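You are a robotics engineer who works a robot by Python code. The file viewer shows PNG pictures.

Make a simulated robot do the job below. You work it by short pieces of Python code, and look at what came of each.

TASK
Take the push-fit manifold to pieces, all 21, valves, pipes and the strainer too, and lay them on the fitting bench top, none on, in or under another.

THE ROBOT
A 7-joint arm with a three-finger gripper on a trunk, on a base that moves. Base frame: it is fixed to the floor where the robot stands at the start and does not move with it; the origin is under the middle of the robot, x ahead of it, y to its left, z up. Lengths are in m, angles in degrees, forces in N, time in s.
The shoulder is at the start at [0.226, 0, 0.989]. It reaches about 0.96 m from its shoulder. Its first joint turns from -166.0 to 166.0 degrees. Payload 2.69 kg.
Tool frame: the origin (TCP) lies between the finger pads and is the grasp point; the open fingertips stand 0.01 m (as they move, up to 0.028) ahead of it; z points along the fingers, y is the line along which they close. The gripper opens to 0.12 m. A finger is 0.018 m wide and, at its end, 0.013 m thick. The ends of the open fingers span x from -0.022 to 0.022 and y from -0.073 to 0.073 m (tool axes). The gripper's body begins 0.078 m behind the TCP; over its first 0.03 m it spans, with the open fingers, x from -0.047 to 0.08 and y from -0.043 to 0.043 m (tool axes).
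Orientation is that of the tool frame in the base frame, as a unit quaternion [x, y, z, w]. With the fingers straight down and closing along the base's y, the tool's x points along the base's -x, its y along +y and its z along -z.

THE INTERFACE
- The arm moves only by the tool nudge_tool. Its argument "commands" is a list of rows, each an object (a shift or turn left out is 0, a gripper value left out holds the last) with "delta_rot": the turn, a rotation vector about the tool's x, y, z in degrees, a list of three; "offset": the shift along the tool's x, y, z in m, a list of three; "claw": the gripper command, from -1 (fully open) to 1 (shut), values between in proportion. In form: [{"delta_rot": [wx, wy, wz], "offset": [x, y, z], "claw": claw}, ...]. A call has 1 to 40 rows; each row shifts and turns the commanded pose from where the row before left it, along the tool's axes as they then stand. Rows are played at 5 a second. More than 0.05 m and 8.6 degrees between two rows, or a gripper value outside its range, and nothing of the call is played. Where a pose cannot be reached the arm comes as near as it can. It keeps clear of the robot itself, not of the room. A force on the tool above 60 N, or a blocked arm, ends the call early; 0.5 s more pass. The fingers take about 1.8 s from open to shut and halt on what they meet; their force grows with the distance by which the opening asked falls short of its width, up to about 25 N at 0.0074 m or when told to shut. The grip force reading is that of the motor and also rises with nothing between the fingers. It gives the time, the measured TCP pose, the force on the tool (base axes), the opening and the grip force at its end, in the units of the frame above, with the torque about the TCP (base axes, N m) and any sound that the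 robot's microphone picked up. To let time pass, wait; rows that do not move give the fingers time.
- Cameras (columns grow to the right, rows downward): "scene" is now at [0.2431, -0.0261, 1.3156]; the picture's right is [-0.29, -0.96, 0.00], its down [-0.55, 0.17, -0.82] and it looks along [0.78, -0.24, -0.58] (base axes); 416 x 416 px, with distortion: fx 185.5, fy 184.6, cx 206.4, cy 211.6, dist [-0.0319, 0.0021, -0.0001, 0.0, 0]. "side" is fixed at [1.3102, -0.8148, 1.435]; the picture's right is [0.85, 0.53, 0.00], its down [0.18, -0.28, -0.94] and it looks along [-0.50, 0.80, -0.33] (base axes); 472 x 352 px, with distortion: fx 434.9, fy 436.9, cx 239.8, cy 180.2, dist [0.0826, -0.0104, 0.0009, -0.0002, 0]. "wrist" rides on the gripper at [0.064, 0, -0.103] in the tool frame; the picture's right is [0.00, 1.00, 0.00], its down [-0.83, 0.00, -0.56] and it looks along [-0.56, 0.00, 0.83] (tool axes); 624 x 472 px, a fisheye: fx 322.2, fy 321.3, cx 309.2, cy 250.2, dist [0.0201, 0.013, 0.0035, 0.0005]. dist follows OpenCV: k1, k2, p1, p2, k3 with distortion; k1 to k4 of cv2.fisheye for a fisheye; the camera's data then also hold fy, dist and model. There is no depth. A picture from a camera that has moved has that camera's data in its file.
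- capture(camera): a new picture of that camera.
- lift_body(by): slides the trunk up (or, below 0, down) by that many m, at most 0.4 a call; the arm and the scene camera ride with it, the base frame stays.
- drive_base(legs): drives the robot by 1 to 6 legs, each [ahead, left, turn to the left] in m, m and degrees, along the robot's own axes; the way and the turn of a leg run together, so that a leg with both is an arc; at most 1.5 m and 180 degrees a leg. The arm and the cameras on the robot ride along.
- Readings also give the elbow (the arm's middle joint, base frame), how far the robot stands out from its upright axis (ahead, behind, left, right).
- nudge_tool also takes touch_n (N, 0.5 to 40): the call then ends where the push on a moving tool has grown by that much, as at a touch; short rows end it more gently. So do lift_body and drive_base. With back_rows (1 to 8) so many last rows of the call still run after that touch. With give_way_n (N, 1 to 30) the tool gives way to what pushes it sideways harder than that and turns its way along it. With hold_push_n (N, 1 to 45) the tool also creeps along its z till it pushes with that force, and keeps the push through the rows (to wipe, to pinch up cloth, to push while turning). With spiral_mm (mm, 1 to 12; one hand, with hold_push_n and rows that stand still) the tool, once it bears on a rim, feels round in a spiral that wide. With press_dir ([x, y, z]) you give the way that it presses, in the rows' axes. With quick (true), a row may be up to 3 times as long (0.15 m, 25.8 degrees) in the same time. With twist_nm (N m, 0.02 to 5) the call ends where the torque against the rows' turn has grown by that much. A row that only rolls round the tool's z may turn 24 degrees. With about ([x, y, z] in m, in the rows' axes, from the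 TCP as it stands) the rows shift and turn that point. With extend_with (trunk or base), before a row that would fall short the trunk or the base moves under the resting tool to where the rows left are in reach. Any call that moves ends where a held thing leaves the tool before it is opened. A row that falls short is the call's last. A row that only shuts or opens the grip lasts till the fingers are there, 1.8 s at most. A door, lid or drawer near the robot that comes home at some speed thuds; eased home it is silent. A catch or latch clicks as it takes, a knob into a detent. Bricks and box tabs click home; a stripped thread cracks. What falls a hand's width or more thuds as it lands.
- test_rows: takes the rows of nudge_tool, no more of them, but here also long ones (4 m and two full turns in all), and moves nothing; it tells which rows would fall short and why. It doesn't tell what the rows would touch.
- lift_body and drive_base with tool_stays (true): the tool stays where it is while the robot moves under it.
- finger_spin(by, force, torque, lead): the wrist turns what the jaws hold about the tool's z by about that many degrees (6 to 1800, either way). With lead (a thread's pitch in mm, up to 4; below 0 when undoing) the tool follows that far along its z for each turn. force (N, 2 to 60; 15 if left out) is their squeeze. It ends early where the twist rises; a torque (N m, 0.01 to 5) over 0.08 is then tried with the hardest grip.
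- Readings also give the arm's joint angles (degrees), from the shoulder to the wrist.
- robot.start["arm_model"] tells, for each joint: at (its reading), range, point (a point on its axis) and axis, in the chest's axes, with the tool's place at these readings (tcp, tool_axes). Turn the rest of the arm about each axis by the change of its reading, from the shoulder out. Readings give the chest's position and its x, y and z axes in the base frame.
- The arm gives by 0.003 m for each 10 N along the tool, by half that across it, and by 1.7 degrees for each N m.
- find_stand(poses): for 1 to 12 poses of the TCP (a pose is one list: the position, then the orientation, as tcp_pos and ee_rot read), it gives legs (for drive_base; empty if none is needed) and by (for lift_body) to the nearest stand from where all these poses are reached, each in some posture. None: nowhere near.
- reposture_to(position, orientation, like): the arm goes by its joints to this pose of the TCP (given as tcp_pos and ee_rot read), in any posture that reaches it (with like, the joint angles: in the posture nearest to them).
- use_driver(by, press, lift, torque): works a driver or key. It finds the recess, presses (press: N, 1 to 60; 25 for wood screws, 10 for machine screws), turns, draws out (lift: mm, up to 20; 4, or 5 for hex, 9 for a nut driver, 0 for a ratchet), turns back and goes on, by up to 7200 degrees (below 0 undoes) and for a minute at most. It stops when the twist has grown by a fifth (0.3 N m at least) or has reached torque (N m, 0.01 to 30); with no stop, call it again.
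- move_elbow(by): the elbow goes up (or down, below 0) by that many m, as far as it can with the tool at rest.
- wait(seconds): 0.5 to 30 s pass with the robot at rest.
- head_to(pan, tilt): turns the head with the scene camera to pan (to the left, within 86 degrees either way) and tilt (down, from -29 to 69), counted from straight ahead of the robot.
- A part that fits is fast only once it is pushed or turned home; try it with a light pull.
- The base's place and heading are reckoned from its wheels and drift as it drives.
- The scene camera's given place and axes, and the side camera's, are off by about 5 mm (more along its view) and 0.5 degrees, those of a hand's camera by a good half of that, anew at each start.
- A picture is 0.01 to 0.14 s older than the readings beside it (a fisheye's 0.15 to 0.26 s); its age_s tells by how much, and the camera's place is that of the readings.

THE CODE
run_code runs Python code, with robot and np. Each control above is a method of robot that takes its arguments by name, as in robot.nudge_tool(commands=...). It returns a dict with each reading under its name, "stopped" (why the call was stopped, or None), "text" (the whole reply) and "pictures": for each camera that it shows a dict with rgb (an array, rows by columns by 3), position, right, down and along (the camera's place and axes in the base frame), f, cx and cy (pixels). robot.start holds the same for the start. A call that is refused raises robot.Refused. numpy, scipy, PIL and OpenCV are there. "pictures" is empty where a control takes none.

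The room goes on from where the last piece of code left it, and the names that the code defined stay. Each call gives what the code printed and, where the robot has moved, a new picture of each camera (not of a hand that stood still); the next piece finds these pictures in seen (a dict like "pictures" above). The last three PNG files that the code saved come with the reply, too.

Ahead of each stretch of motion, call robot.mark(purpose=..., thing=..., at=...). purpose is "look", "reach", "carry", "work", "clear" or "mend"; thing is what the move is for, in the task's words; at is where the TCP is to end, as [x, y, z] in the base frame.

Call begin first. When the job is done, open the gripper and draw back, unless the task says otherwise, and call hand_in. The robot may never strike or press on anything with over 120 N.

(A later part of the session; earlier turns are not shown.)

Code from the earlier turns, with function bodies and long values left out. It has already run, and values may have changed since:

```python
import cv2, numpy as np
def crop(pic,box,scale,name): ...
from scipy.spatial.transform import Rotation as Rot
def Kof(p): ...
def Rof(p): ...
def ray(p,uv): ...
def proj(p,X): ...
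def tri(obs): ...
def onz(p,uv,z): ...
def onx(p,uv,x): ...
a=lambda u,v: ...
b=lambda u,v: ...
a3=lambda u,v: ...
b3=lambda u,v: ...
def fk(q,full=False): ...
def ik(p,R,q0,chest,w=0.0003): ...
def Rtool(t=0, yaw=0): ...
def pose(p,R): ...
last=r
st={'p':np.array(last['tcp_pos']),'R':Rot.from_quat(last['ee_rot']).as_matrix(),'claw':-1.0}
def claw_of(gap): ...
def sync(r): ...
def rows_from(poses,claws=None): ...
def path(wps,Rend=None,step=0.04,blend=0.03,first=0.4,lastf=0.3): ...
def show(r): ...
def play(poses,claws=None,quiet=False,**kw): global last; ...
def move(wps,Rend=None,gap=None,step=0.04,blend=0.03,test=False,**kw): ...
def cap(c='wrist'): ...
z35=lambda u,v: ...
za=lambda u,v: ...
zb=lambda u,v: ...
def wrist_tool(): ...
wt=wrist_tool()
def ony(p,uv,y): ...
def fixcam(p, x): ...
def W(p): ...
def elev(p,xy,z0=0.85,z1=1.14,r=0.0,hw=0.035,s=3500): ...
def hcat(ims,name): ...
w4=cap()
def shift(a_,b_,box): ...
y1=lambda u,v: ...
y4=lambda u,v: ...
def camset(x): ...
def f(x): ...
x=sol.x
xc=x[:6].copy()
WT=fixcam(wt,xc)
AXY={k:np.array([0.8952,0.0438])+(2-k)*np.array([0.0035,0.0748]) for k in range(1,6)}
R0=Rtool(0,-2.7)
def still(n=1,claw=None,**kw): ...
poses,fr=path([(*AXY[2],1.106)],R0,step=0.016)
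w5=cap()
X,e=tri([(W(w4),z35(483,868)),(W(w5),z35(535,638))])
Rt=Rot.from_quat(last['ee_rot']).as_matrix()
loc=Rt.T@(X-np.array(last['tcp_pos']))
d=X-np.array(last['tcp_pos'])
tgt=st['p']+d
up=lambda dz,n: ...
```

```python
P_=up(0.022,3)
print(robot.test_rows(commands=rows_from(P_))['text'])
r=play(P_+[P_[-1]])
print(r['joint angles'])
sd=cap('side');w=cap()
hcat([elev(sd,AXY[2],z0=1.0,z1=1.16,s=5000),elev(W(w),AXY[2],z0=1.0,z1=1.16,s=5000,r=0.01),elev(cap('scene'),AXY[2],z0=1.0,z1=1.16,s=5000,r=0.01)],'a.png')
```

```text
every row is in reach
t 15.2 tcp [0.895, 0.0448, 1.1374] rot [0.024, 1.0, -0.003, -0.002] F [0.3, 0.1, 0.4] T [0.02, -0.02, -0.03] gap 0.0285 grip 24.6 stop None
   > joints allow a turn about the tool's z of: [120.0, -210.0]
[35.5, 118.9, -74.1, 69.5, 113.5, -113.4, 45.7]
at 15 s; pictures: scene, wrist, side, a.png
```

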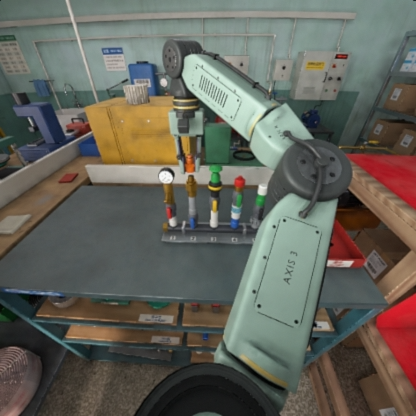

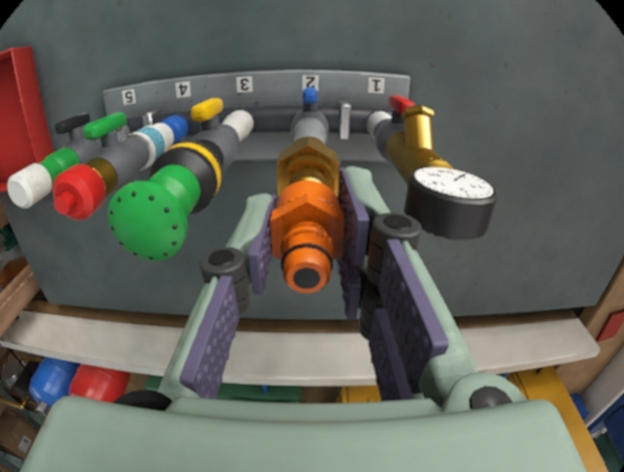

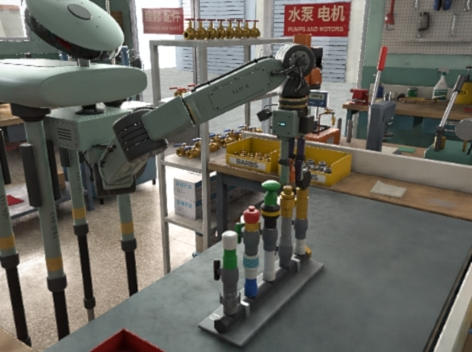

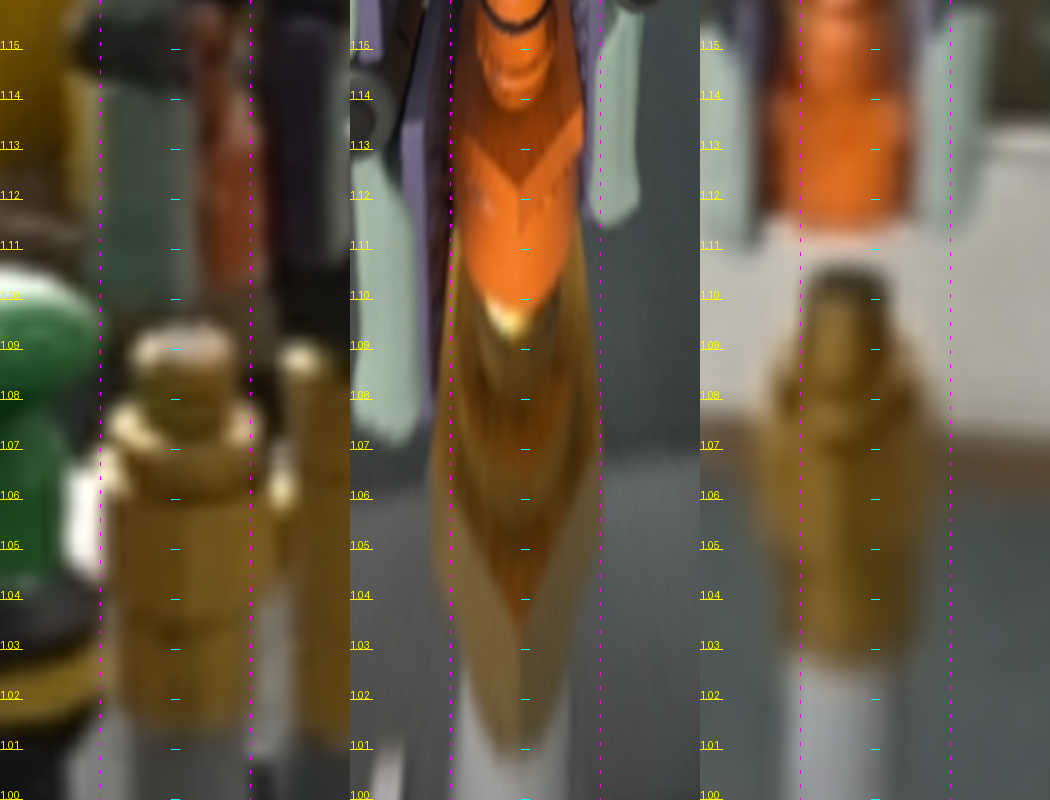

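```python
def slot(x0,j): 
    y=0.0438+0.075*j; return np.array([x0+0.047*(y-0.0438),y])
B=lambda j:slot(0.712,j)
A=lambda j:slot(0.787,j)
ZB=0.851
xy=B(1);off=1.1056-1.074
robot.mark(purpose="carry",thing="orange hose connector",at=[*xy,ZB+off])
wps=[(0.83,0.048,1.138),(*xy,0.96),(*xy,ZB+off+0.010)]
move(wps,test=True,blend=0.05)
r=move(wps,blend=0.05)
r=play(up(-0.018,6),touch_n=2.5)
```

```text
11 every row is in reach
t 17.9 tcp [0.7137, 0.1172, 0.8918] rot [0.024, 1.0, -0.003, -0.002] F [0.9, -0.6, -0.1] T [0.03, 0.01, 0.03] gap 0.0285 grip 25.2 stop None
   > joints allow a turn about the tool's z of: [90.0, -260.0]
t 19.6 tcp [0.7141, 0.1186, 0.8779] rot [0.024, 1.0, -0.003, -0.001] F [0.8, 0.6, 0.1] T [-0.01, 0.02, 0.01] gap 0.0285 grip 25.2 stop stopped in row 6: the force on the tool changed by as much as was asked; the commanded pose now lies on the row's line, as far along as the tool got
   > joints allow a turn about the tool's z of: [90.0, -260.0]
   > stopped in row 6: the force on the tool changed by as much as was asked; the commanded pose now lies on the row's line, as far along as the tool got
at 20 s; pictures: scene, wrist, side
```

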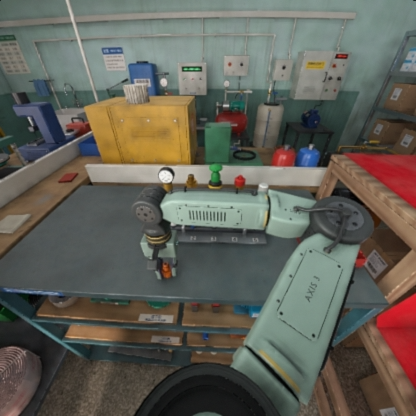

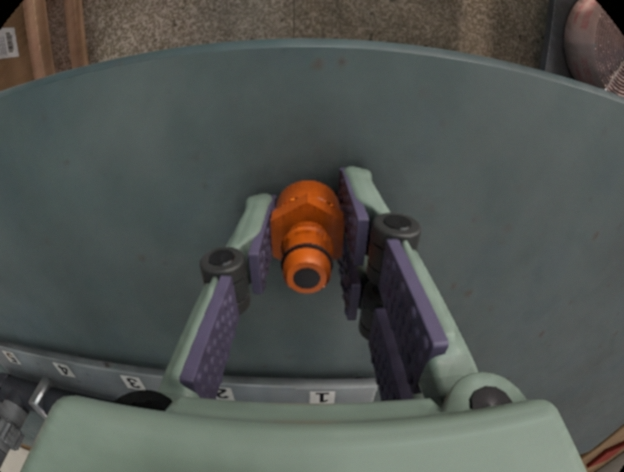

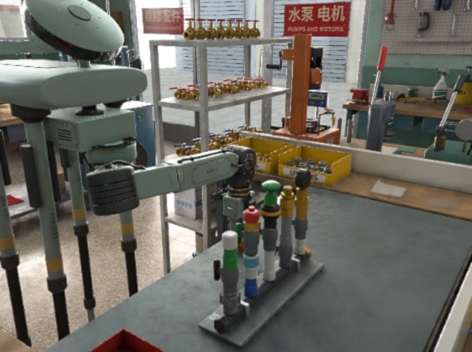

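```python
st['p']=np.array([*xy,last['tcp_pos'][2]]);st['R']=R0
ZB=0.8465
placed={'orange':xy}
def go(wps,gap,open_first=None,step=0.04,blend=0.04,lastf=0.2,nstill=1,**kw):
    poses,fr=path(wps,R0,step,blend,first=0.35,lastf=lastf)
    poses+=[poses[-1]]*nstill
    claws=[claw_of(gap) if gap is not None else None]*len(poses)
    t=robot.test_rows(commands=rows_from(poses,claws))['text']
    assert 'every row is in reach' in t,t
    return play(poses,claws,**kw)
def release(name,rise_to):
    g=last['finger_gap']
    robot.mark(purpose="clear",thing=name,at=[*st['p'][:2],rise_to])
    return play([(st['p'],st['R'])],[claw_of(g+0.02)],quiet=True)
release("orange hose connector",0.95)
tgt=(*AXY[3],1.112)
robot.mark(purpose="reach",thing="green sprinkler on stack 3",at=list(tgt))
r=go([(*xy,0.98),(0.81,AXY[3][1]+0.004,1.118),tgt],0.058,blend=0.045,nstill=2)
w=cap();crop(w,(160,100,470,410),3,'a.png')
print(proj(W(w),np.array([*AXY[3],1.122])))
```

```text
t 23.7 tcp [0.8899, -0.0296, 1.1129] rot [0.024, 1.0, -0.002, -0.002] F [0.1, -0.4, 0.1] T [-0.01, -0.02, 0.0] gap 0.0584 grip 0.1 stop None
   > mean force: [0.1, 0.05, 0.11]
   > joints allow a turn about the tool's z of: [130.0, -210.0]
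[302.0656 263.2829]
at 24 s; pictures: scene, wrist, side, a.png
```

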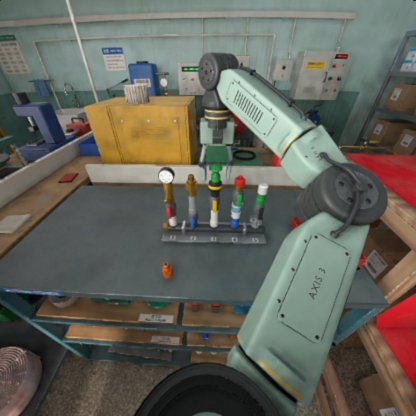

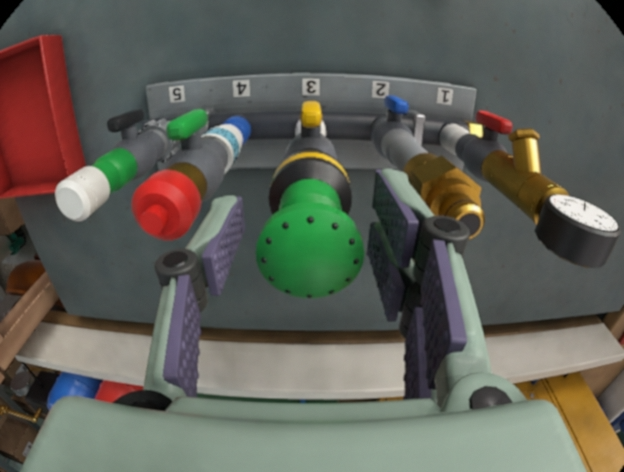

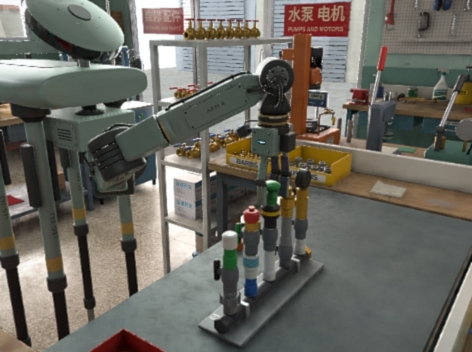

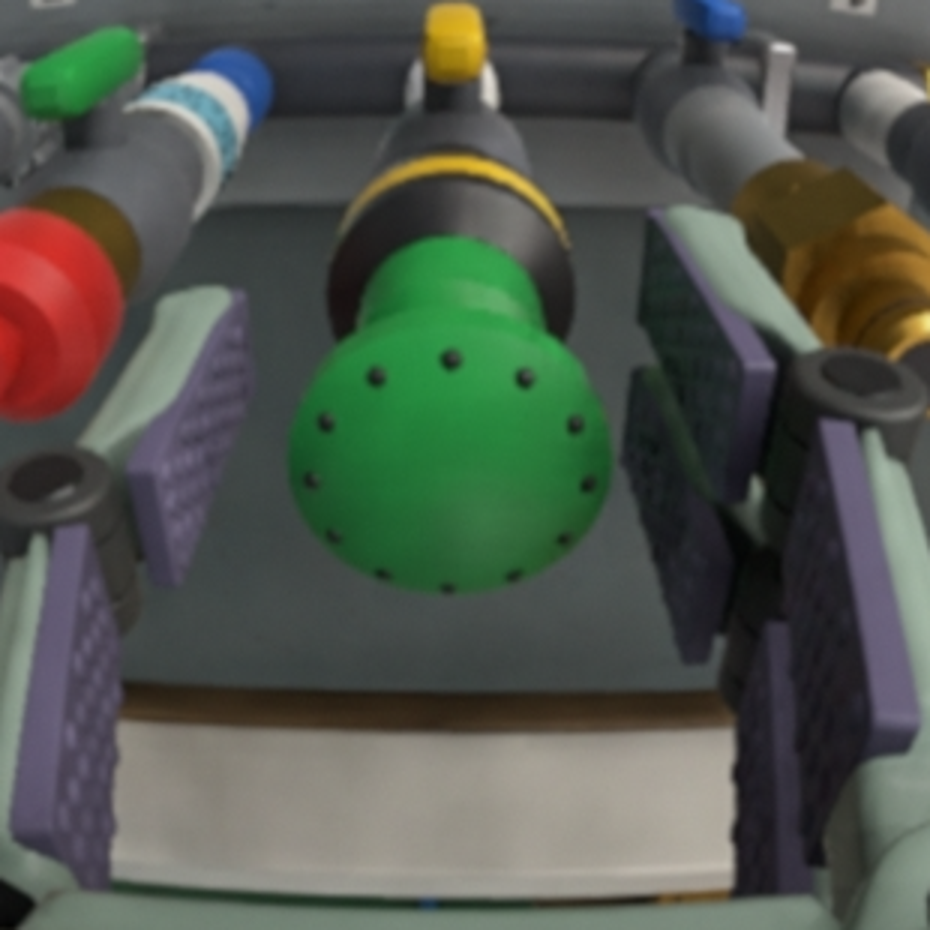

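```python
def grip(dx=0,dy=0):
    t=st['p']+np.array([dx,dy,0])
    if dx or dy: r=play([(t,R0),(t,R0)],[1,1])
    else: r=play([(t,R0)],[1])
    return r
def pull(name,h=0.028):
    robot.mark(purpose="work",thing=name,at=[*st['p'][:2],st['p'][2]+h])
    p=st['p'].copy()
    zs=[0.003,0.0065,0.011,0.017,0.0235,0.028]
    P_=[(p+np.array([0,0,z*h/0.028]),R0) for z in zs]
    t=robot.test_rows(commands=rows_from(P_))['text'];assert 'every row is in reach' in t,t
    return play(P_)
def view(k,z0,z1):
    hcat([elev(cap('side'),AXY[k],z0=z0,z1=z1,s=3500,hw=0.045),elev(cap('scene'),AXY[k],z0=z0,z1=z1,s=3500,r=0.01,hw=0.045)],'a.png')
r=grip()
zg=last['tcp_pos'][2]
assert 0.033<r['finger_gap']<0.045 and np.linalg.norm(r['contact_force'])<12
r=pull("green sprinkler on stack 3")
view(3,0.95,1.17)
```

```text
t 24.7 tcp [0.8901, -0.0295, 1.1128] rot [0.024, 1.0, -0.003, -0.002] F [-0.5, 0.5, 0.2] T [0.03, -0.02, 0.0] gap 0.0376 grip 25.0 stop None
   > mean force: [-0.17, 0.35, 0.38]
   > joints allow a turn about the tool's z of: [130.0, -210.0]
t 26.3 tcp [0.8901, -0.0306, 1.1407] rot [0.024, 1.0, -0.002, -0.002] F [-0.6, -0.2, -0.7] T [-0.01, -0.01, -0.02] gap 0.0376 grip 25.2 stop None
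   > joints allow a turn about the tool's z of: [130.0, -210.0]
   > heard: pop
at 26 s; pictures: scene, wrist, side, a.png
```

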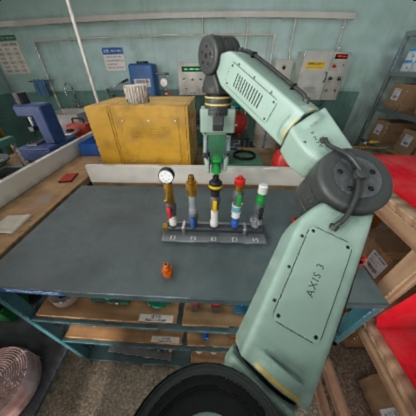

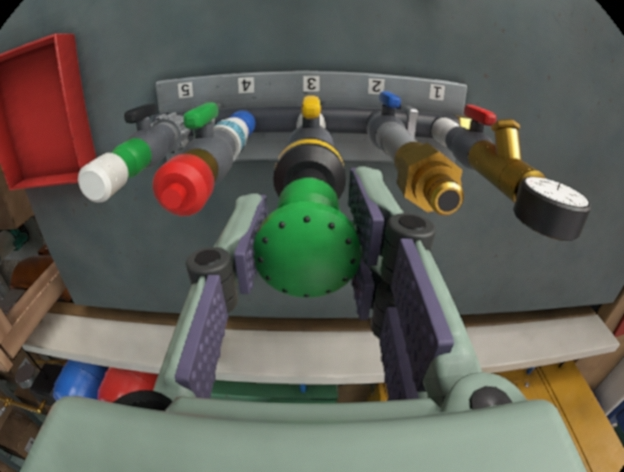

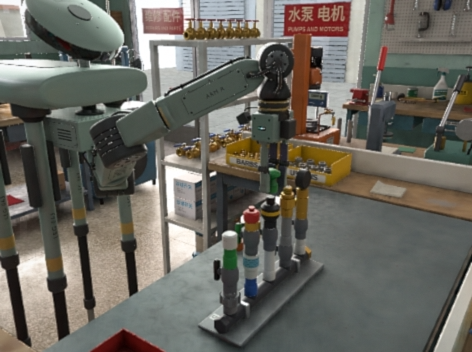

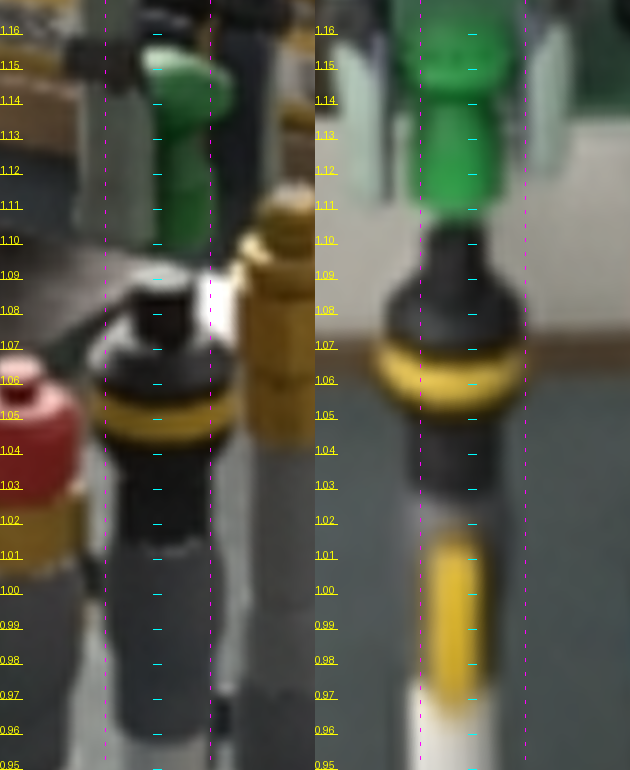

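```python
def put(name,xy,zbot,via=None,safe=0.075):
    """carry the held part (its rim was at zbot when gripped at zg) to xy and lower it till it touches"""
    off=zg-zbot;zc=ZB+off;g0=last['finger_gap']
    robot.mark(purpose="carry",thing=name,at=[*xy,zc])
    p=st['p']
    wps=via if via is not None else [(p[0]-0.075,p[1]+0.1*(xy[1]-p[1]),p[2]),(*xy,zc+safe)]
    r=go(list(wps)+[(*xy,zc+0.007)],None,blend=0.045,nstill=0,lastf=0.25,quiet=True)
    assert not r['stopped'] and abs(r['finger_gap']-g0)<0.004,'carry'
    r=play(up(-0.015,5),touch_n=2.5,quiet=True)
    assert r['stopped'] and 'force on the tool changed' in r['stopped'],'no touch'
    st['p']=np.array([*xy,r['tcp_pos'][2]]);st['R']=R0
    print(name,'touch at',r['tcp_pos'][2],'expected',round(zc,4))
    assert abs(r['tcp_pos'][2]-zc)<0.006
    placed[name]=np.array(xy)
    return r
def fetch(prev,name,k,z,gap,rise=0.085,front=0.08):
    xy=st['p'][:2].copy();z0=st['p'][2]
    release(prev,z0+rise)
    tgt=(*AXY[k],z)
    robot.mark(purpose="reach",thing=name,at=list(tgt))
    r=go([(*xy,z0+rise+0.02),(AXY[k][0]-front,AXY[k][1]+0.047*front,z+0.008),tgt],gap,blend=0.045,nstill=2)
    return r
put("green sprinkler",B(-1),1.074)
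fetch("green sprinkler","pressure gauge on stack 1",1,1.095,0.058)
w=cap();crop(w,(160,100,470,410),3,'a.png')
```

```text
t 30.4 tcp [0.7086, -0.03, 0.8853] rot [0.024, 1.0, -0.003, -0.002] F [0.2, -0.3, 0.5] T [-0.01, 0.03, 0.02] gap 0.0376 grip 24.7 stop stopped in row 5: the force on the tool changed by as much as was asked; the commanded pose now lies on the row's line, as far along as the tool got
   > joints allow a turn about the tool's z of: [110.0, -240.0]
   > stopped in row 5: the force on the tool changed by as much as was asked; the commanded pose now lies on the row's line, as far along as the tool got
green sprinkler touch at 0.8853 expected 0.8853
t 34.1 tcp [0.8975, 0.1194, 1.0943] rot [0.024, 1.0, -0.003, -0.002] F [0.2, 0.2, 0.4] T [0.02, 0.04, 0.01] gap 0.0577 grip 0.1 stop None
   > mean force: [0.87, 0.15, -0.13]
   > joints allow a turn about the tool's z of: [120.0, -220.0]
at 34 s; pictures: scene, wrist, side, a.png
```

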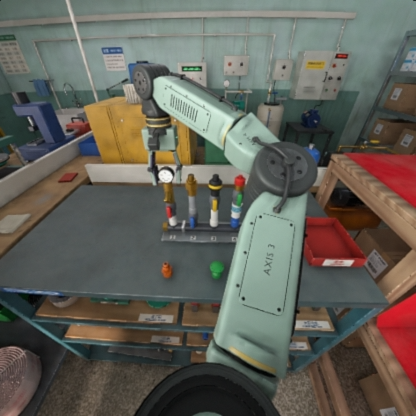

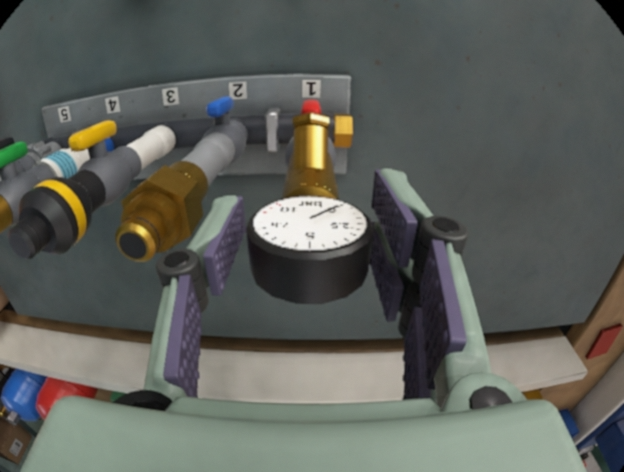

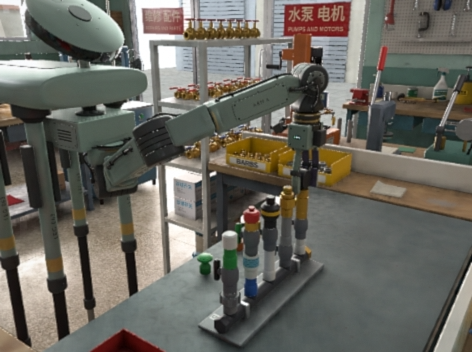

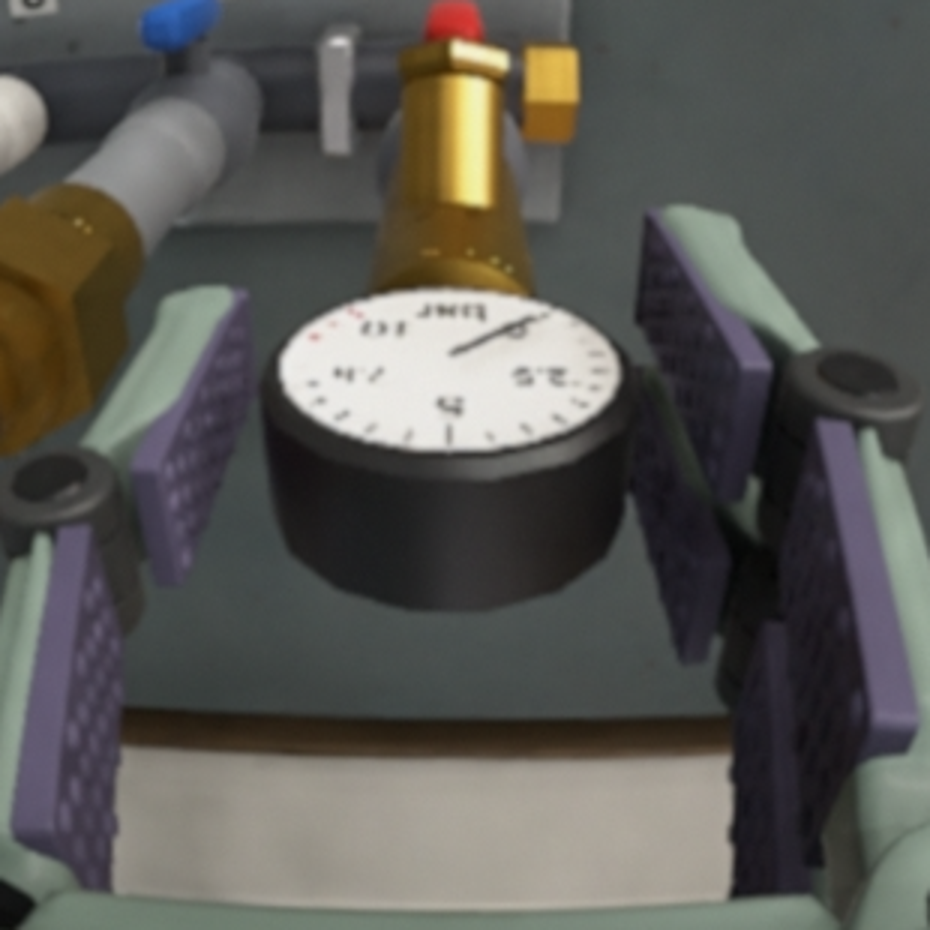

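```python
print(onz(W(w),(309.8,217.8),1.0908))
r=grip();zg=last['tcp_pos'][2]
assert 0.035<r['finger_gap']<0.048 and np.linalg.norm(r['contact_force'])<12
r=pull("pressure gauge on stack 1")
view(1,0.92,1.15)
```

```text
[0.889  0.119  1.0908]
t 35.3 tcp [0.8974, 0.1195, 1.0943] rot [0.024, 1.0, -0.003, -0.001] F [-0.2, 0.5, -0.2] T [0.02, -0.01, 0.0] gap 0.0457 grip 24.2 stop None
   > mean force: [0.25, 0.23, 0.44]
   > joints allow a turn about the tool's z of: [120.0, -220.0]
t 36.9 tcp [0.8976, 0.1178, 1.1217] rot [0.024, 1.0, -0.002, -0.001] F [0.3, -0.6, -2.0] T [-0.03, 0.02, -0.04] gap 0.0457 grip 23.8 stop None
   > joints allow a turn about the tool's z of: [120.0, -220.0]
   > heard: pop
at 37 s; pictures: scene, wrist, side, a.png
```

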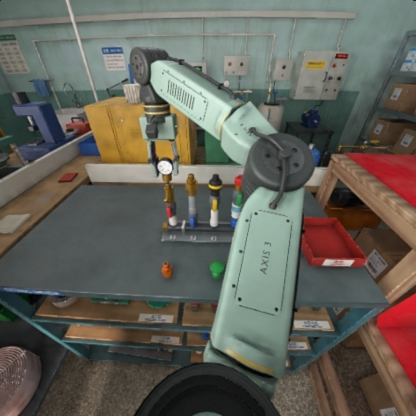

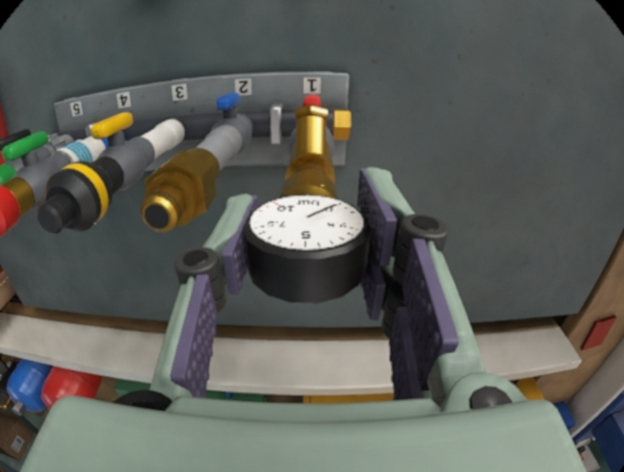

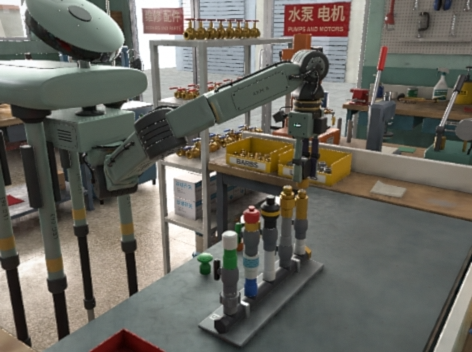

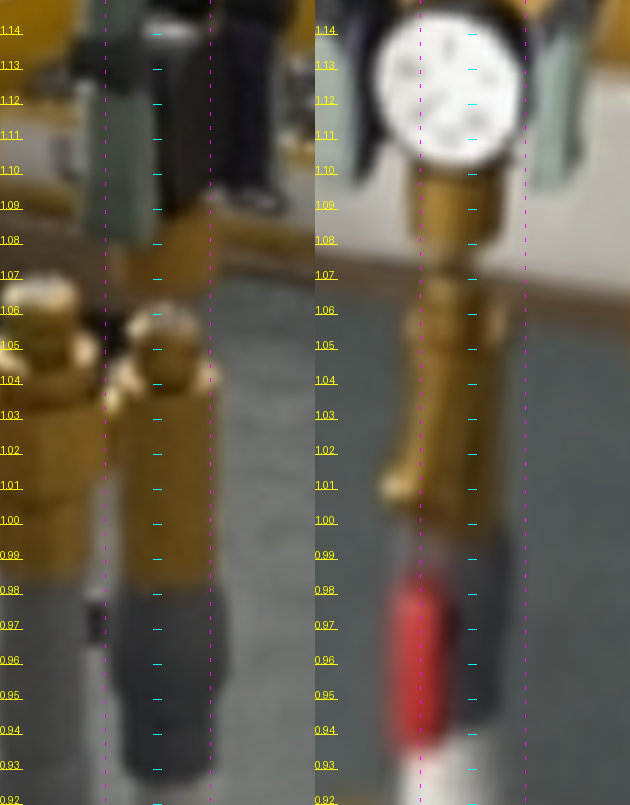

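```python
put("pressure gauge",B(3),1.042)
fetch("pressure gauge","brass check valve on stack 2",2,1.058,0.05)
w=cap();crop(w,(160,100,470,410),3,'a.png')
```

```text
t 40.8 tcp [0.7221, 0.2673, 0.8971] rot [0.023, 1.0, -0.003, -0.001] F [0.4, -0.5, 0.9] T [-0.04, 0.03, 0.01] gap 0.0457 grip 25.0 stop stopped in row 4: the force on the tool changed by as much as was asked; the commanded pose now lies on the row's line, as far along as the tool got
   > joints allow a turn about the tool's z of: [80.0, -270.0]
   > stopped in row 4: the force on the tool changed by as much as was asked; the commanded pose now lies on the row's line, as far along as the tool got
pressure gauge touch at 0.8971 expected 0.8988
t 44.4 tcp [0.8932, 0.044, 1.0586] rot [0.024, 1.0, -0.001, -0.001] F [-1.1, -0.7, 0.2] T [0.02, 0.0, -0.01] gap 0.0493 grip 0.1 stop None
   > mean force: [0.22, -0.25, -0.23]
   > joints allow a turn about the tool's z of: [120.0, -220.0]
at 44 s; pictures: scene, wrist, side, a.png
```

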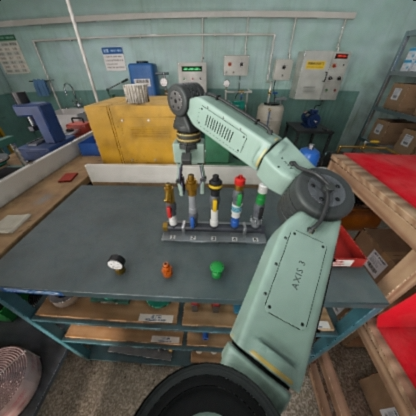

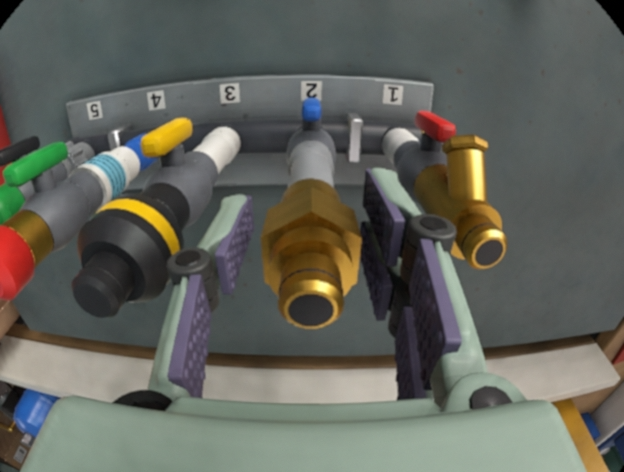

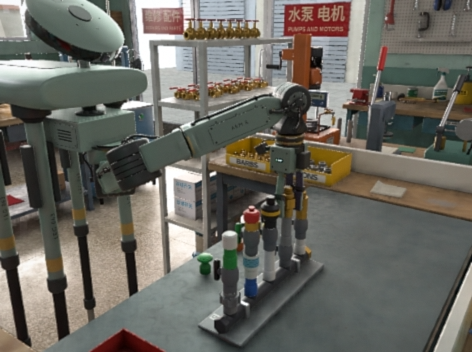

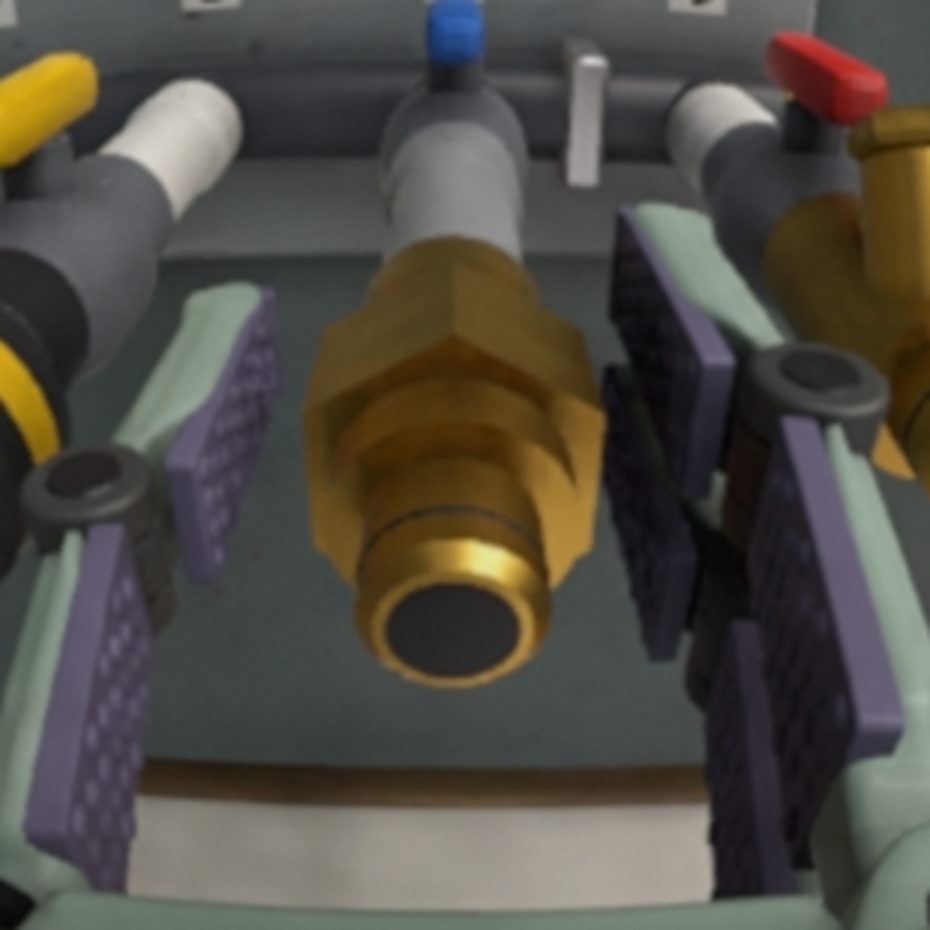

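```python
for k in AXY: AXY[k]=AXY[k]+np.array([0.0008,0.0008])
r=grip();zg=last['tcp_pos'][2]
assert 0.027<r['finger_gap']<0.038 and np.linalg.norm(r['contact_force'])<12
r=pull("brass check valve on stack 2")
view(2,0.90,1.13)
```

```text
t 45.4 tcp [0.8933, 0.0441, 1.0588] rot [0.024, 1.0, -0.001, 0.0] F [-0.5, 0.3, 0.5] T [0.02, -0.01, 0.02] gap 0.0342 grip 24.6 stop None
   > mean force: [-0.13, -0.02, 0.07]
   > joints allow a turn about the tool's z of: [120.0, -220.0]
t 47.0 tcp [0.8948, 0.0444, 1.0869] rot [0.024, 1.0, -0.001, 0.0] F [-0.4, -0.2, -1.8] T [0.01, 0.0, 0.01] gap 0.0342 grip 24.8 stop None
   > joints allow a turn about the tool's z of: [120.0, -220.0]
   > heard: pop
at 47 s; pictures: scene, wrist, side, a.png
```

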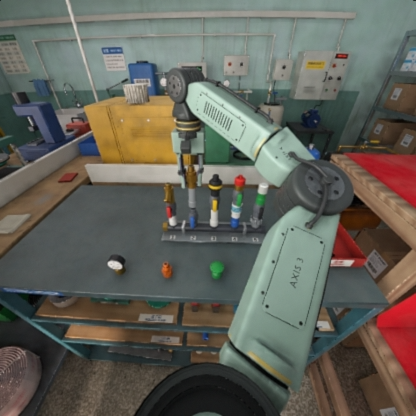

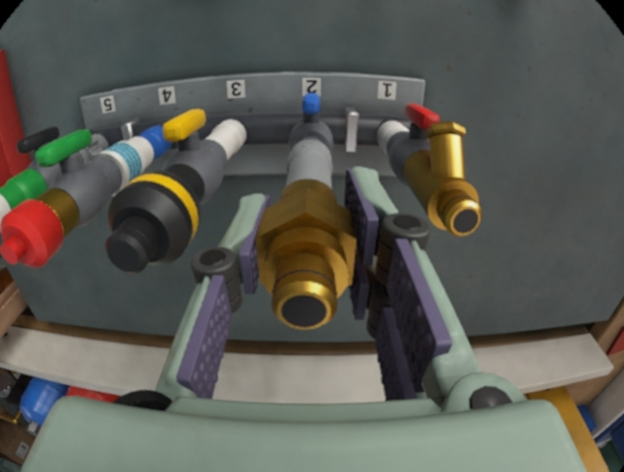

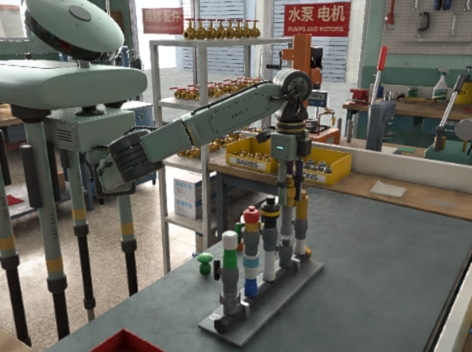

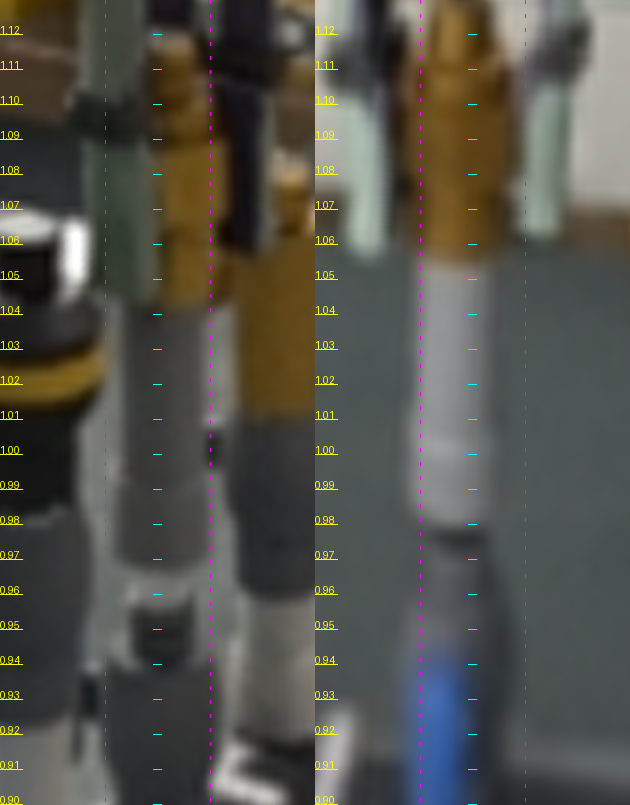

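```python
robot.mark(purpose="mend",thing="grey pipe with check valve on stack 2",at=[0.895,0.0444,1.056])
print(st['p'])
r=play(up(-0.021,5),touch_n=8)
if not r['stopped']:
    r=play(up(-0.006,3)+[(st['p']+np.array([0,0,-0.006]),R0)]*2,touch_n=20)
```

```text
[0.8952 0.0438 1.086 ]
t 48.4 tcp [0.894, 0.044, 1.0659] rot [0.024, 1.0, -0.001, 0.0] F [-0.2, 0.0, -1.5] T [-0.03, -0.02, -0.01] gap 0.0342 grip 25.0 stop None
   > joints allow a turn about the tool's z of: [120.0, -220.0]
t 49.5 tcp [0.8935, 0.0436, 1.0596] rot [0.024, 1.0, -0.001, 0.0] F [0.2, 0.3, -1.7] T [0.0, -0.05, 0.03] gap 0.0342 grip 24.6 stop None
   > mean force: [0.21, -0.15, -1.91]
   > joints allow a turn about the tool's z of: [120.0, -220.0]
at 50 s; pictures: scene, wrist, side
```

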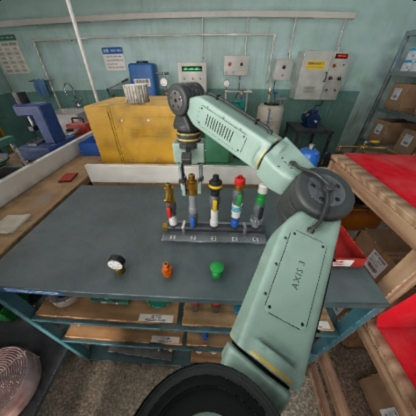

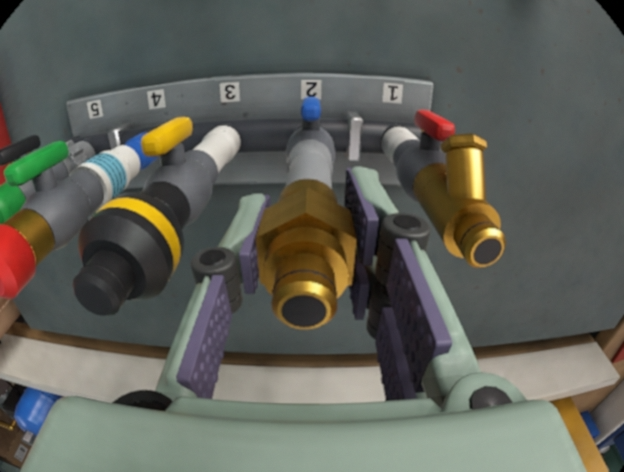

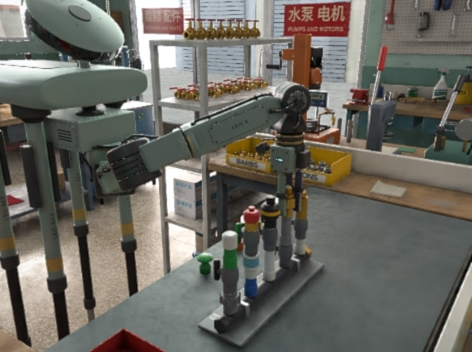

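```python
r=play(up(-0.005,5)+[(st['p']+np.array([0,0,-0.005]),R0)]*2,touch_n=25)
print(st['p'])
```

```text
t 51.1 tcp [0.8936, 0.0435, 1.0583] rot [0.023, 1.0, -0.001, 0.001] F [0.0, 0.4, 5.7] T [-0.02, -0.03, 0.02] gap 0.0342 grip 25.2 stop None
   > mean force: [0.43, -0.02, 5.99]
   > joints allow a turn about the tool's z of: [120.0, -220.0]
   > heard: snap
[0.8952 0.0438 1.054 ]
at 51 s; pictures: scene, wrist, side
```

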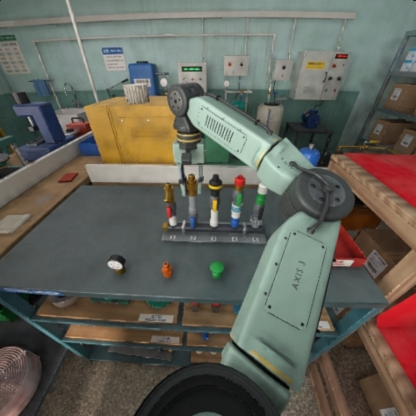

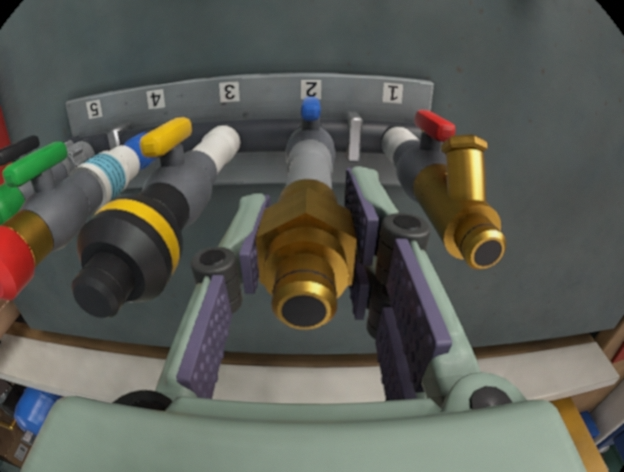

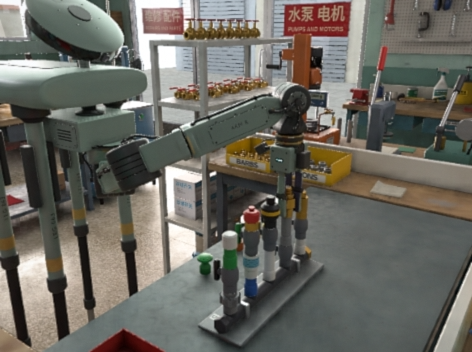

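```python
robot.mark(purpose="work",thing="brass check valve on stack 2",at=[0.895,0.0444,1.087])
r=play(up(0.006,2))
for i in range(14):
    r=play(up(0.001,2),quiet=True)
    print(round(st['p'][2],4),r['tcp_pos'],r['contact_force'],r['torque'],[l for l in r['text'].split('\n') if 'heard' in l])
    if 'pop' in r['text']: break
view(2,0.87,1.11)
```

```text
t 51.8 tcp [0.8941, 0.0434, 1.0583] rot [0.024, 1.0, -0.002, 0.0] F [-0.9, 0.1, -7.4] T [0.03, -0.01, -0.02] gap 0.0342 grip 25.0 stop None
   > joints allow a turn about the tool's z of: [120.0, -220.0]
1.061 [0.8943, 0.0436, 1.0583] [0.4, -0.4, -8.6] [-0.03, 0.02, 0.0] []
1.062 [0.8943, 0.0433, 1.058] [-0.5, 0.3, -10.1] [-0.01, 0.08, 0.01] []
1.063 [0.8942, 0.043, 1.0583] [0.0, 1.4, -13.3] [-0.01, -0.02, 0.04] []
1.064 [0.8953, 0.0446, 1.0646] [0.5, 0.7, -2.4] [-0.02, 0.01, -0.01] ['heard: pop']
at 54 s; pictures: scene, wrist, side, a.png
```

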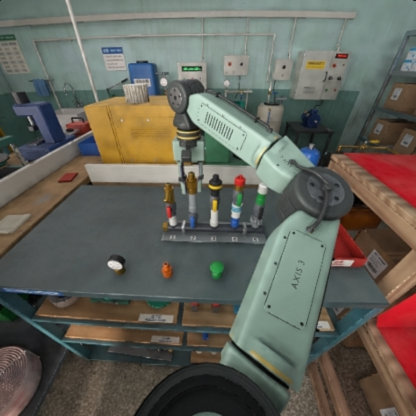

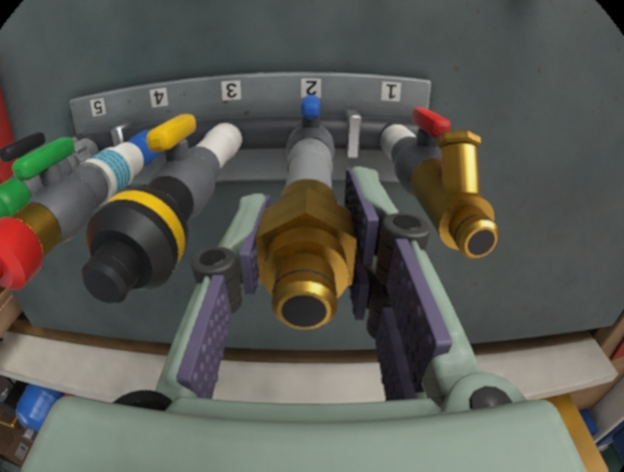

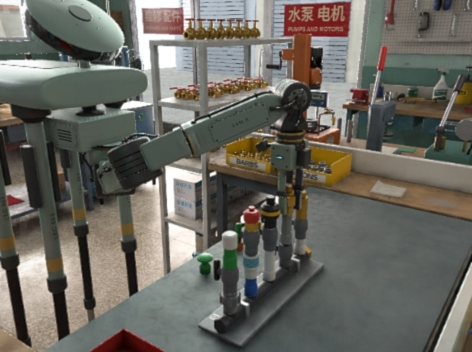

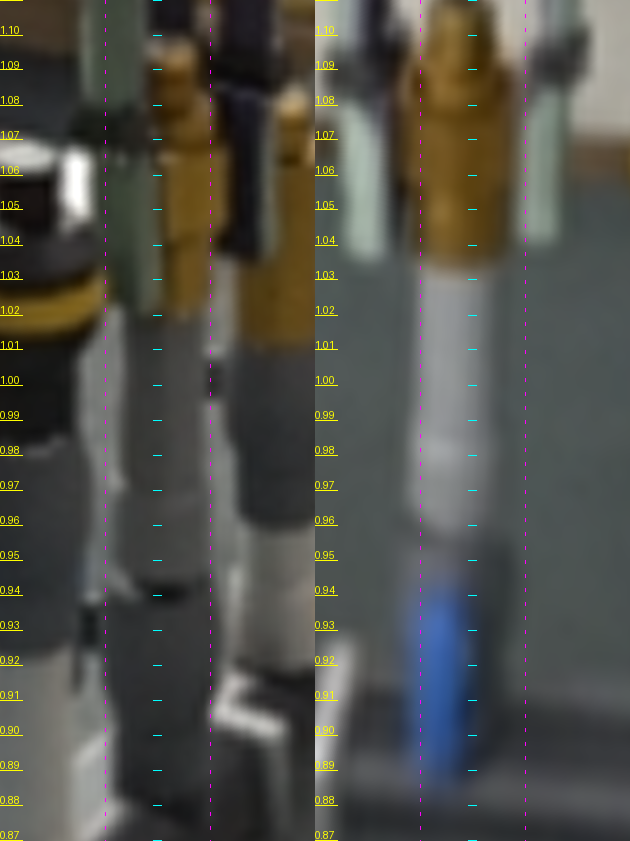

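```python
def heard(r): return [l for l in r['text'].split('\n') if 'heard' in l]
def rocked(p0,piv,deg,shift=(0,0,0)):
    Rr=Rot.from_rotvec(R0[:,0]*np.radians(deg)).as_matrix()   # about the tool's x (base -x): top leans to +y
    return (piv+Rr@(p0-piv)+np.array(shift),Rr@R0)
p0=st['p'].copy();piv=p0-np.array([0,0,0.031])
robot.mark(purpose="mend",thing="brass check valve on the grey pipe",at=list(p0))
for a_ in (1,2,3,4,5):
    r=play([rocked(p0,piv,a_-0.5),rocked(p0,piv,a_)],quiet=True)
    print(a_,r['tcp_pos'],r['ee_rot'],r['contact_force'],r['torque'],r['finger_gap'],heard(r))
    if heard(r) or np.linalg.norm(r['contact_force'][:2])>9: break
view(2,0.87,1.11)
```

```text
1 [0.8938, 0.0443, 1.0637] [0.024, 1.0, -0.011, 0.001] [0.3, 1.2, -3.2] [0.15, -0.03, -0.02] 0.0342 []
2 [0.8938, 0.0446, 1.0639] [0.023, 1.0, -0.016, 0.001] [-0.1, 1.1, -3.1] [0.14, -0.01, -0.01] 0.0342 []
3 [0.8951, 0.046, 1.0643] [0.023, 0.999, -0.022, 0.001] [0.3, 1.2, -2.3] [0.14, -0.01, 0.03] 0.0342 []
4 [0.8953, 0.046, 1.0646] [0.023, 0.999, -0.032, 0.0] [-0.3, 0.6, -2.9] [0.16, 0.01, -0.02] 0.0342 []
5 [0.8955, 0.047, 1.0642] [0.023, 0.999, -0.043, -0.002] [-0.9, 0.8, -0.2] [0.16, 0.02, -0.01] 0.0342 []
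at 58 s; pictures: scene, wrist, side, a.png
```

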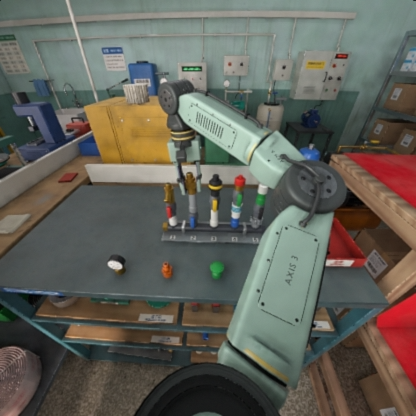

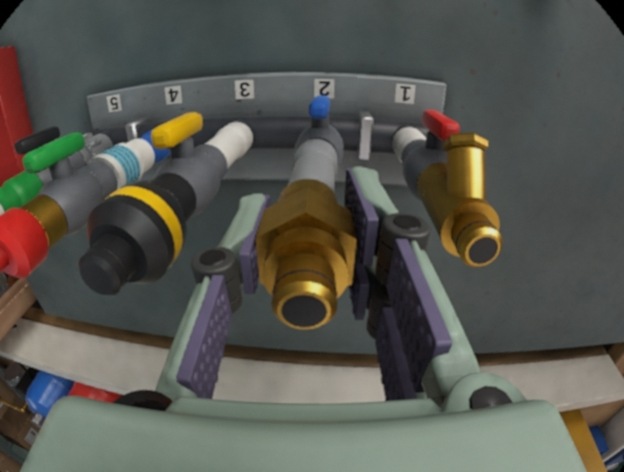

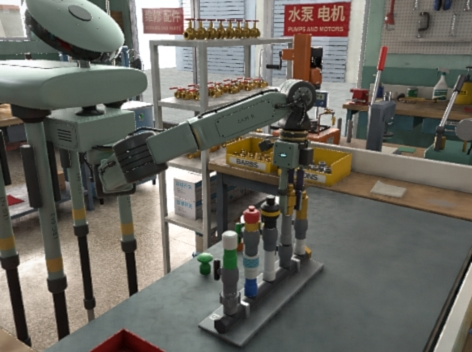

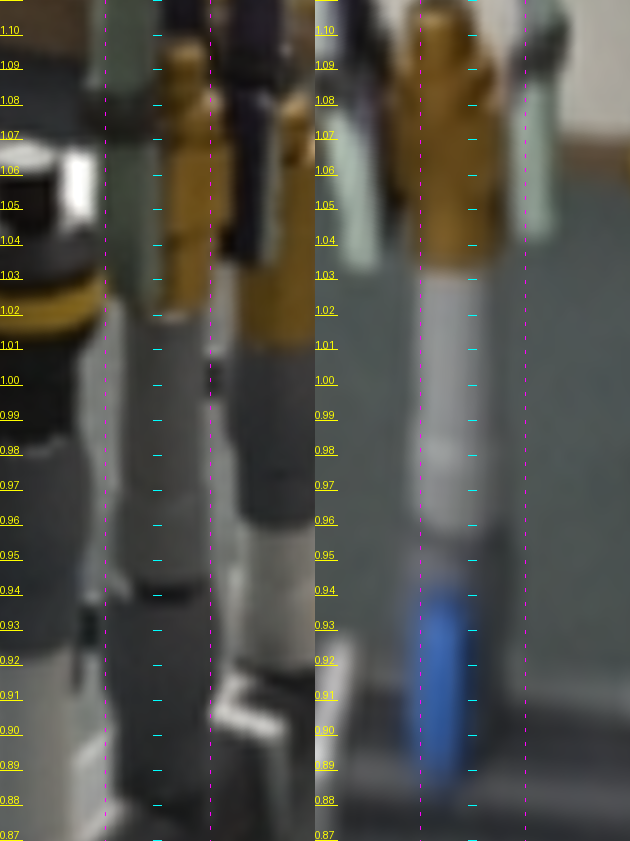

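```python
for a_ in (6,7,8,9,10):
    r=play([rocked(p0,piv,a_-0.5),rocked(p0,piv,a_)],quiet=True)
    print(a_,r['tcp_pos'],r['ee_rot'],r['contact_force'],r['torque'],r['finger_gap'],heard(r))
    if heard(r) or np.linalg.norm(r['contact_force'][:2])>6: break
view(2,0.87,1.11)
```

```text
6 [0.895, 0.0475, 1.0643] [0.024, 0.998, -0.052, 0.0] [0.0, 2.4, -2.7] [0.25, -0.1, -0.01] 0.0342 []
7 [0.8945, 0.0486, 1.0642] [0.024, 0.998, -0.058, -0.001] [-0.8, 3.1, -2.8] [0.27, 0.04, 0.01] 0.0342 []
8 [0.8944, 0.0493, 1.0629] [0.023, 0.998, -0.064, -0.001] [-0.1, 4.1, -0.7] [0.36, 0.03, 0.0] 0.0342 []
9 [0.8958, 0.0499, 1.0633] [0.023, 0.997, -0.075, 0.0] [-0.6, 3.4, -1.1] [0.38, -0.01, 0.03] 0.0342 []
10 [0.8958, 0.0503, 1.0632] [0.022, 0.997, -0.08, -0.001] [0.3, 3.9, -0.7] [0.42, 0.02, 0.02] 0.0342 []
at 61 s; pictures: scene, wrist, side, a.png
```

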